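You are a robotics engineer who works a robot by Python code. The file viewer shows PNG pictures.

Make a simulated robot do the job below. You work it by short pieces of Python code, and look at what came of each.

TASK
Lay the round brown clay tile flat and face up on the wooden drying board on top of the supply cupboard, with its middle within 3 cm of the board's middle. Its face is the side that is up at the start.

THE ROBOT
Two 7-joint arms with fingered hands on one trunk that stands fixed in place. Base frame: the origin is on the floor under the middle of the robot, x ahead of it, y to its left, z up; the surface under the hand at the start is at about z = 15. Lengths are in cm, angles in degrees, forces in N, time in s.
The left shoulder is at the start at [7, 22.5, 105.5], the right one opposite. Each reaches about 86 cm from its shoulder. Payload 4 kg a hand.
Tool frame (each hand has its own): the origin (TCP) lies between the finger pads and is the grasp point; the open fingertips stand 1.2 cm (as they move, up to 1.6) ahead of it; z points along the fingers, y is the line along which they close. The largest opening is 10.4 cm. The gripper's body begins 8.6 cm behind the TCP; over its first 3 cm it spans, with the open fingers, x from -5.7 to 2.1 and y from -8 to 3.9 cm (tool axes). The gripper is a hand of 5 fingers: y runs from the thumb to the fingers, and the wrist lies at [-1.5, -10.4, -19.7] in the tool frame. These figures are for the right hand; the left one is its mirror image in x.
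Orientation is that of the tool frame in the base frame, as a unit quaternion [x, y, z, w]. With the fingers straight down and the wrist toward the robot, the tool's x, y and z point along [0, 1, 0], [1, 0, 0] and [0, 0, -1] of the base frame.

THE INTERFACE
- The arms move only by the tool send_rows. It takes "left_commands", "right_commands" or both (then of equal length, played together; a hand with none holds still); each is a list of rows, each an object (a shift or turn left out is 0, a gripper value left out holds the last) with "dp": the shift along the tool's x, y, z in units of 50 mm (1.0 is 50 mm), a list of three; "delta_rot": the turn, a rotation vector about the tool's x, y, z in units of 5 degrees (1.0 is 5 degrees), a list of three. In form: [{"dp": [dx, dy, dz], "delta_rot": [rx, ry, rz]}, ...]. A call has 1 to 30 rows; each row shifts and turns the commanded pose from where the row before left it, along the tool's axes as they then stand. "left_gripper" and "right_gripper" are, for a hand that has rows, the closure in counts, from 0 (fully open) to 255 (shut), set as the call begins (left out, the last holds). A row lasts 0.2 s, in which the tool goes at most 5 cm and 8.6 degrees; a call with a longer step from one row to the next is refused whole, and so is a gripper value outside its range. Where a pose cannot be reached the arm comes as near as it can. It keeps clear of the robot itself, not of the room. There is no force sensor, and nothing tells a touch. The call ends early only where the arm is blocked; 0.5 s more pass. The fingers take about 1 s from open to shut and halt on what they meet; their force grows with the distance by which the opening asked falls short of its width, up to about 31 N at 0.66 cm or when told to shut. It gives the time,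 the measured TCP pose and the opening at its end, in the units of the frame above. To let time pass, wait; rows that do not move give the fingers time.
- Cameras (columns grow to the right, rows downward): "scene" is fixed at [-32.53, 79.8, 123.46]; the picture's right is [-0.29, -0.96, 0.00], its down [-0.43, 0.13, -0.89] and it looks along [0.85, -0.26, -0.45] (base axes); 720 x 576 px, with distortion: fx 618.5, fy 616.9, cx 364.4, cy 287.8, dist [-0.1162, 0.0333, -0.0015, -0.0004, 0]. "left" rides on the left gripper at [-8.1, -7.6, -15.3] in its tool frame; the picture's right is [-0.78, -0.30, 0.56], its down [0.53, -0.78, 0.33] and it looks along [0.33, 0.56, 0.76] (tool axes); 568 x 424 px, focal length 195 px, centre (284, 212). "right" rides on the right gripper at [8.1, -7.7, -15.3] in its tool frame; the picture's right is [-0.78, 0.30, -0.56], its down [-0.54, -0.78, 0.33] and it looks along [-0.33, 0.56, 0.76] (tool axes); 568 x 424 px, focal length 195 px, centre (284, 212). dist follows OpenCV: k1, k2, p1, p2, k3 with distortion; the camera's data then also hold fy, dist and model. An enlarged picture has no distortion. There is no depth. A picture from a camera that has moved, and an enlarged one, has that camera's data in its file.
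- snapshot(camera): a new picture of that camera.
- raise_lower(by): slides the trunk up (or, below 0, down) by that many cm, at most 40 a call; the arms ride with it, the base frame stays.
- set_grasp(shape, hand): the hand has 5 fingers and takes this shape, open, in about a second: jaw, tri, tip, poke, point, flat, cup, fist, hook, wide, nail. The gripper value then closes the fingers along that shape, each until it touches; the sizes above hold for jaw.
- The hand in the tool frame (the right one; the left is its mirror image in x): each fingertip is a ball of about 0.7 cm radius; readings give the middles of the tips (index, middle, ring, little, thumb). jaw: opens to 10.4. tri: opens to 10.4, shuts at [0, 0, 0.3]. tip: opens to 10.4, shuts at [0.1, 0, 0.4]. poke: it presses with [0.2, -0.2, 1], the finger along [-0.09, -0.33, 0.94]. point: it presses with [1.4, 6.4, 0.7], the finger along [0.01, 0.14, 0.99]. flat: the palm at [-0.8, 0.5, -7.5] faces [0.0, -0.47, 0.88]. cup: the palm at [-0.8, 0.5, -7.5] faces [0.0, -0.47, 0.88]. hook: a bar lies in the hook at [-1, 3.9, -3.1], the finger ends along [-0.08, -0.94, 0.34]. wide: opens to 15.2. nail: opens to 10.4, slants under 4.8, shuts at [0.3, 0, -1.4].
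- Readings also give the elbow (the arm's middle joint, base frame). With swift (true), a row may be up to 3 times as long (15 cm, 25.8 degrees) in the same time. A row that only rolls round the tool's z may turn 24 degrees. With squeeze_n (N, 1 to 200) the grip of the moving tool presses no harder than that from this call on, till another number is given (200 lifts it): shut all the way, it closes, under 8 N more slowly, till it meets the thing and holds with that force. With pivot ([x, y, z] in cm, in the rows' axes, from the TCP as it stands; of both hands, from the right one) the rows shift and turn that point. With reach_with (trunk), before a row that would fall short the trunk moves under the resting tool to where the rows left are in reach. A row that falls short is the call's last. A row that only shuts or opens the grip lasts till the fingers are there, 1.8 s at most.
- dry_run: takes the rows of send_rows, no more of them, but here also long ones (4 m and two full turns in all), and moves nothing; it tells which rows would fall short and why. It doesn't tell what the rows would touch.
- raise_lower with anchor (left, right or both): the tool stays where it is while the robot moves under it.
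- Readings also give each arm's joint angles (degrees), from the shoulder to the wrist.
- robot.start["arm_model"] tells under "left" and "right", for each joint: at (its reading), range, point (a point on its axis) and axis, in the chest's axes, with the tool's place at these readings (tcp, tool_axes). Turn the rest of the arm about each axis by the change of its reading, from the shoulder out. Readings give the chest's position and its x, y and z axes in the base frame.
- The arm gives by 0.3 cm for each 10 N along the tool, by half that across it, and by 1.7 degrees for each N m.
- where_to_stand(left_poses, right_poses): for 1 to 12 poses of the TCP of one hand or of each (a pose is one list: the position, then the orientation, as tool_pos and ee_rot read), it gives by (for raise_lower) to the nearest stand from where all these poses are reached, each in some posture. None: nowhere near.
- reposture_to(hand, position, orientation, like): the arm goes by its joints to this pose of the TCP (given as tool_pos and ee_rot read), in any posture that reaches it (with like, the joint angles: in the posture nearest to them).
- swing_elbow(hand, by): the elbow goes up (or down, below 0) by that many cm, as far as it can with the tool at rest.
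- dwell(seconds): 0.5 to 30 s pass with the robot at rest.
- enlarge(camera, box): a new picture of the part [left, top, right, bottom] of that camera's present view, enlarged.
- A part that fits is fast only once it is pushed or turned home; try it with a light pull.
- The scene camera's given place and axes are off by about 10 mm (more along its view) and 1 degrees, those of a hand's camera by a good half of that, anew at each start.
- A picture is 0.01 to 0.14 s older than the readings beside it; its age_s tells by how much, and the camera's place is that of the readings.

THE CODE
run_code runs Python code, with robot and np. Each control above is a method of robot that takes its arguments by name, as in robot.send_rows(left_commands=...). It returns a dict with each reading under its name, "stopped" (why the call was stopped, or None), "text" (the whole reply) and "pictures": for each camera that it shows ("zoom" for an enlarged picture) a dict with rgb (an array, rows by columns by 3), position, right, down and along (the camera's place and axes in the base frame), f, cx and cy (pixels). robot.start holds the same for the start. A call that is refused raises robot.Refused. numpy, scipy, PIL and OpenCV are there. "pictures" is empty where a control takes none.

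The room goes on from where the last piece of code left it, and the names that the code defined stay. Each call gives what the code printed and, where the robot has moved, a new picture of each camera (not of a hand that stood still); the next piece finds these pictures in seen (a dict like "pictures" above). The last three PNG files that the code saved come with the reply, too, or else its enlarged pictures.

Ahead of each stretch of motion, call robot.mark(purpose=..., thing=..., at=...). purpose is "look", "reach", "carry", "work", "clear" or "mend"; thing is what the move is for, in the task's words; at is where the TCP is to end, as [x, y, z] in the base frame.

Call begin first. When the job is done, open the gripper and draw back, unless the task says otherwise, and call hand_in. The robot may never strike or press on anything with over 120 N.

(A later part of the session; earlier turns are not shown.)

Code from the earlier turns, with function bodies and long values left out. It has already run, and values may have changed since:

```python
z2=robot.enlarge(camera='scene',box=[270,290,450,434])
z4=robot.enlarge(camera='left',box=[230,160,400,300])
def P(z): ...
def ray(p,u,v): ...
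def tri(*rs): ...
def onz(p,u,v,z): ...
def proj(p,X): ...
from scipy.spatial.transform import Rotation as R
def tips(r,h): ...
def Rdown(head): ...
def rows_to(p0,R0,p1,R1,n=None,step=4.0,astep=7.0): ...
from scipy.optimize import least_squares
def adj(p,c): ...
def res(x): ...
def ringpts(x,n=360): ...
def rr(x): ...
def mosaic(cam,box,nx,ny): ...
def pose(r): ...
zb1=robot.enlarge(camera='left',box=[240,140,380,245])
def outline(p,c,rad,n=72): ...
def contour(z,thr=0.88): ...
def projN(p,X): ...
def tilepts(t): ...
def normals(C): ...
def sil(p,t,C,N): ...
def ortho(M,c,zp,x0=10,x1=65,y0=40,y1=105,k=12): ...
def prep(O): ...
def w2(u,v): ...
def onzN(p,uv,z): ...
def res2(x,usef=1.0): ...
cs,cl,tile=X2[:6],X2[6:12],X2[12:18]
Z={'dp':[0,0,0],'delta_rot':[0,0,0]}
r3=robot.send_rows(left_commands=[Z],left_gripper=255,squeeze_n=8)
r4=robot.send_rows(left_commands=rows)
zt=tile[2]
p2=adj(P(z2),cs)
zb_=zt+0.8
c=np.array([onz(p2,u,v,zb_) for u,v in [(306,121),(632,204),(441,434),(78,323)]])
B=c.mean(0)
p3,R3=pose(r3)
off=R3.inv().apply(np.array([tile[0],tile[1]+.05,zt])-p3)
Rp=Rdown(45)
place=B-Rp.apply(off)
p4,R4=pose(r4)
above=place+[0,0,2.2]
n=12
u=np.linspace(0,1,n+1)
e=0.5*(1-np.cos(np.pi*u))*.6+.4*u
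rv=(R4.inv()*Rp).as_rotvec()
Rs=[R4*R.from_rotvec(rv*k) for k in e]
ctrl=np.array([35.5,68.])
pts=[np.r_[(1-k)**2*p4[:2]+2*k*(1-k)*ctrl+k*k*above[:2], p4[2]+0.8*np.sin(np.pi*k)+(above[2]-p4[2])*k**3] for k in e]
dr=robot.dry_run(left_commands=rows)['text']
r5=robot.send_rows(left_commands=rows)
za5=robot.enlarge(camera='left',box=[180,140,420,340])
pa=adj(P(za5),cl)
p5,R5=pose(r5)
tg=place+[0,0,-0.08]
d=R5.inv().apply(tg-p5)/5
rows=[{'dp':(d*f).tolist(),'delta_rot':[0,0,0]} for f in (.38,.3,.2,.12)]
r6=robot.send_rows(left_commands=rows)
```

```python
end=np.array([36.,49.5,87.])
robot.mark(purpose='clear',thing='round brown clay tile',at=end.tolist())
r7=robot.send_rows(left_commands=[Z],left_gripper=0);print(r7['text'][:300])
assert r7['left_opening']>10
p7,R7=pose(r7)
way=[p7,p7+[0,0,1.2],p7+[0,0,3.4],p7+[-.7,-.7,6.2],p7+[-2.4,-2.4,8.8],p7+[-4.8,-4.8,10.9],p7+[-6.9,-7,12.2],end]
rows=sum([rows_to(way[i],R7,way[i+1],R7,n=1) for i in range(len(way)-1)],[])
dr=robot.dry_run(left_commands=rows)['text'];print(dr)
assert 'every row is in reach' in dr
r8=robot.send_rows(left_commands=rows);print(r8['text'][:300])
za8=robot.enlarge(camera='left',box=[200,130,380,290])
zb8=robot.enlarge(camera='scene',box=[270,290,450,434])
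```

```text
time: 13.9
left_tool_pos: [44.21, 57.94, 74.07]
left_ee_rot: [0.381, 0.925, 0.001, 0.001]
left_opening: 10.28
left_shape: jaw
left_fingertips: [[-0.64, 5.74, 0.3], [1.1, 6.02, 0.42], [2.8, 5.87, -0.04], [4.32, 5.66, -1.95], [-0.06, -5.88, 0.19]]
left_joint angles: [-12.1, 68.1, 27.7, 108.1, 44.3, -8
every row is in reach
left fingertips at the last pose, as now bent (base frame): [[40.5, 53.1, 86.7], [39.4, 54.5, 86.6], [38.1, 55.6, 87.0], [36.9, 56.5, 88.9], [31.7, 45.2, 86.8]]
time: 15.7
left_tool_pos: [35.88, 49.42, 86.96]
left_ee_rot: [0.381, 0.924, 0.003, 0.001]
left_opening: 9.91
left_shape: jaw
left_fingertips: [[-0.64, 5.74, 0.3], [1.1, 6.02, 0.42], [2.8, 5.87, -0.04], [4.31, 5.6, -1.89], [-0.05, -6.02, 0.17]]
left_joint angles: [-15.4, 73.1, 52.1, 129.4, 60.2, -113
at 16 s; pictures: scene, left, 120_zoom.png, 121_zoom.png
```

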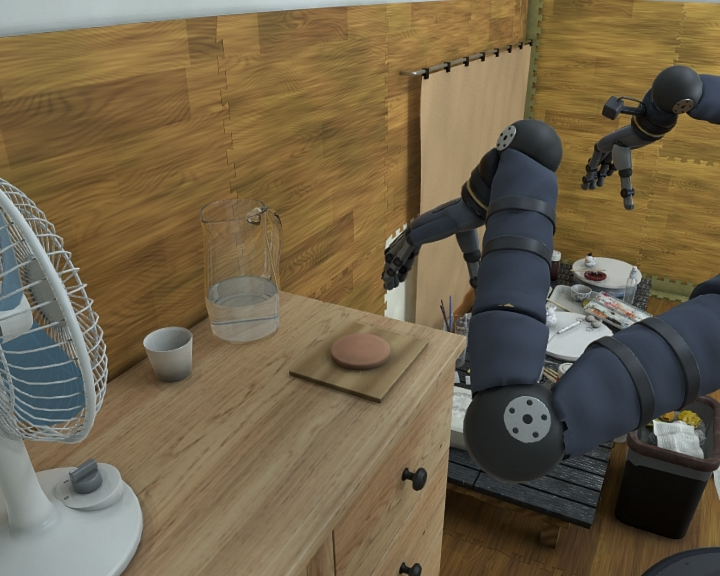

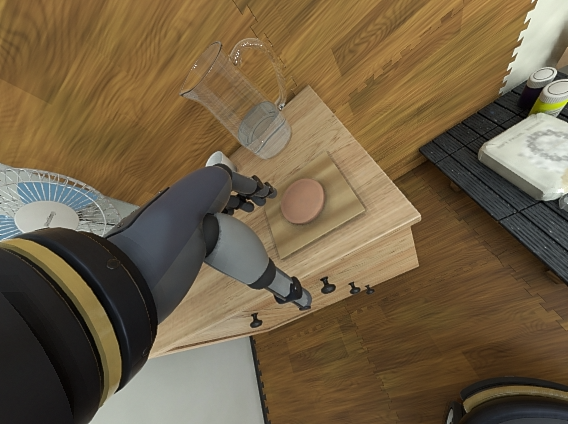

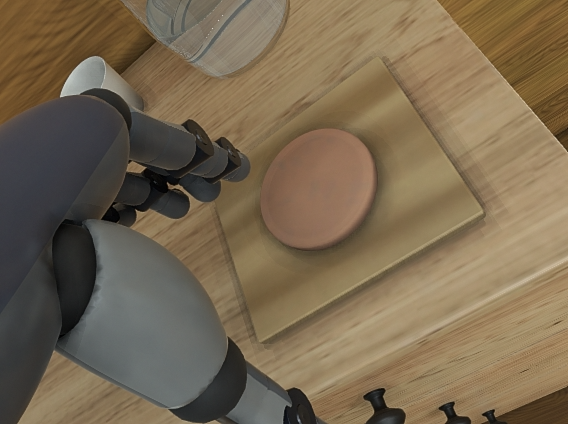

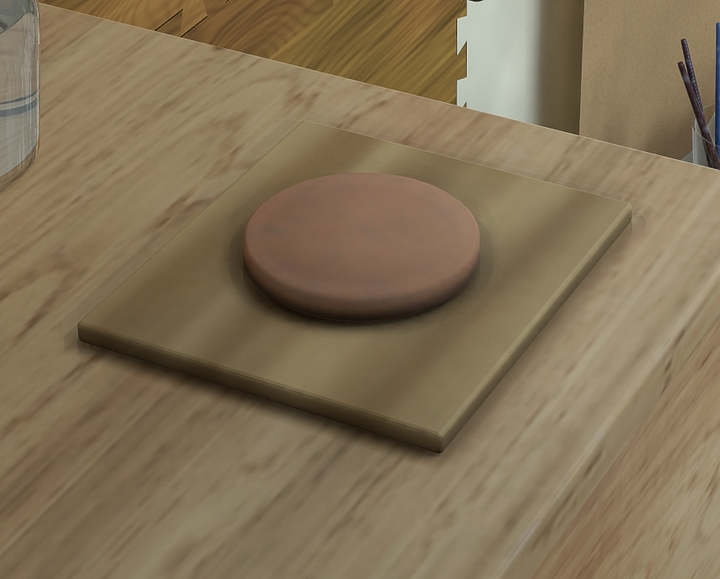

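```python
for z,cx_,th in ((zb8,cs,.85),(za8,cl,.92)):
    C=contour(z,th);N=normals(C);p=adj(P(z),cx_)
    f=least_squares(lambda x:sil(p,np.r_[x,zb_,tile[3:]],C,N),B[:2],loss='soft_l1')
    print(f.x.round(2),'offset',np.linalg.norm(f.x-B[:2]).round(2),'rms px',np.sqrt(np.mean(f.fun**2)).round(1))
```

```text
[44.32 57.95] offset 0.46 rms px 4.2
[44.14 58.19] offset 0.37 rms px 0.7
at 16 s; pictures: none, as the robot has not moved
```

Request:
hand_in()

```text
Handed in.
```

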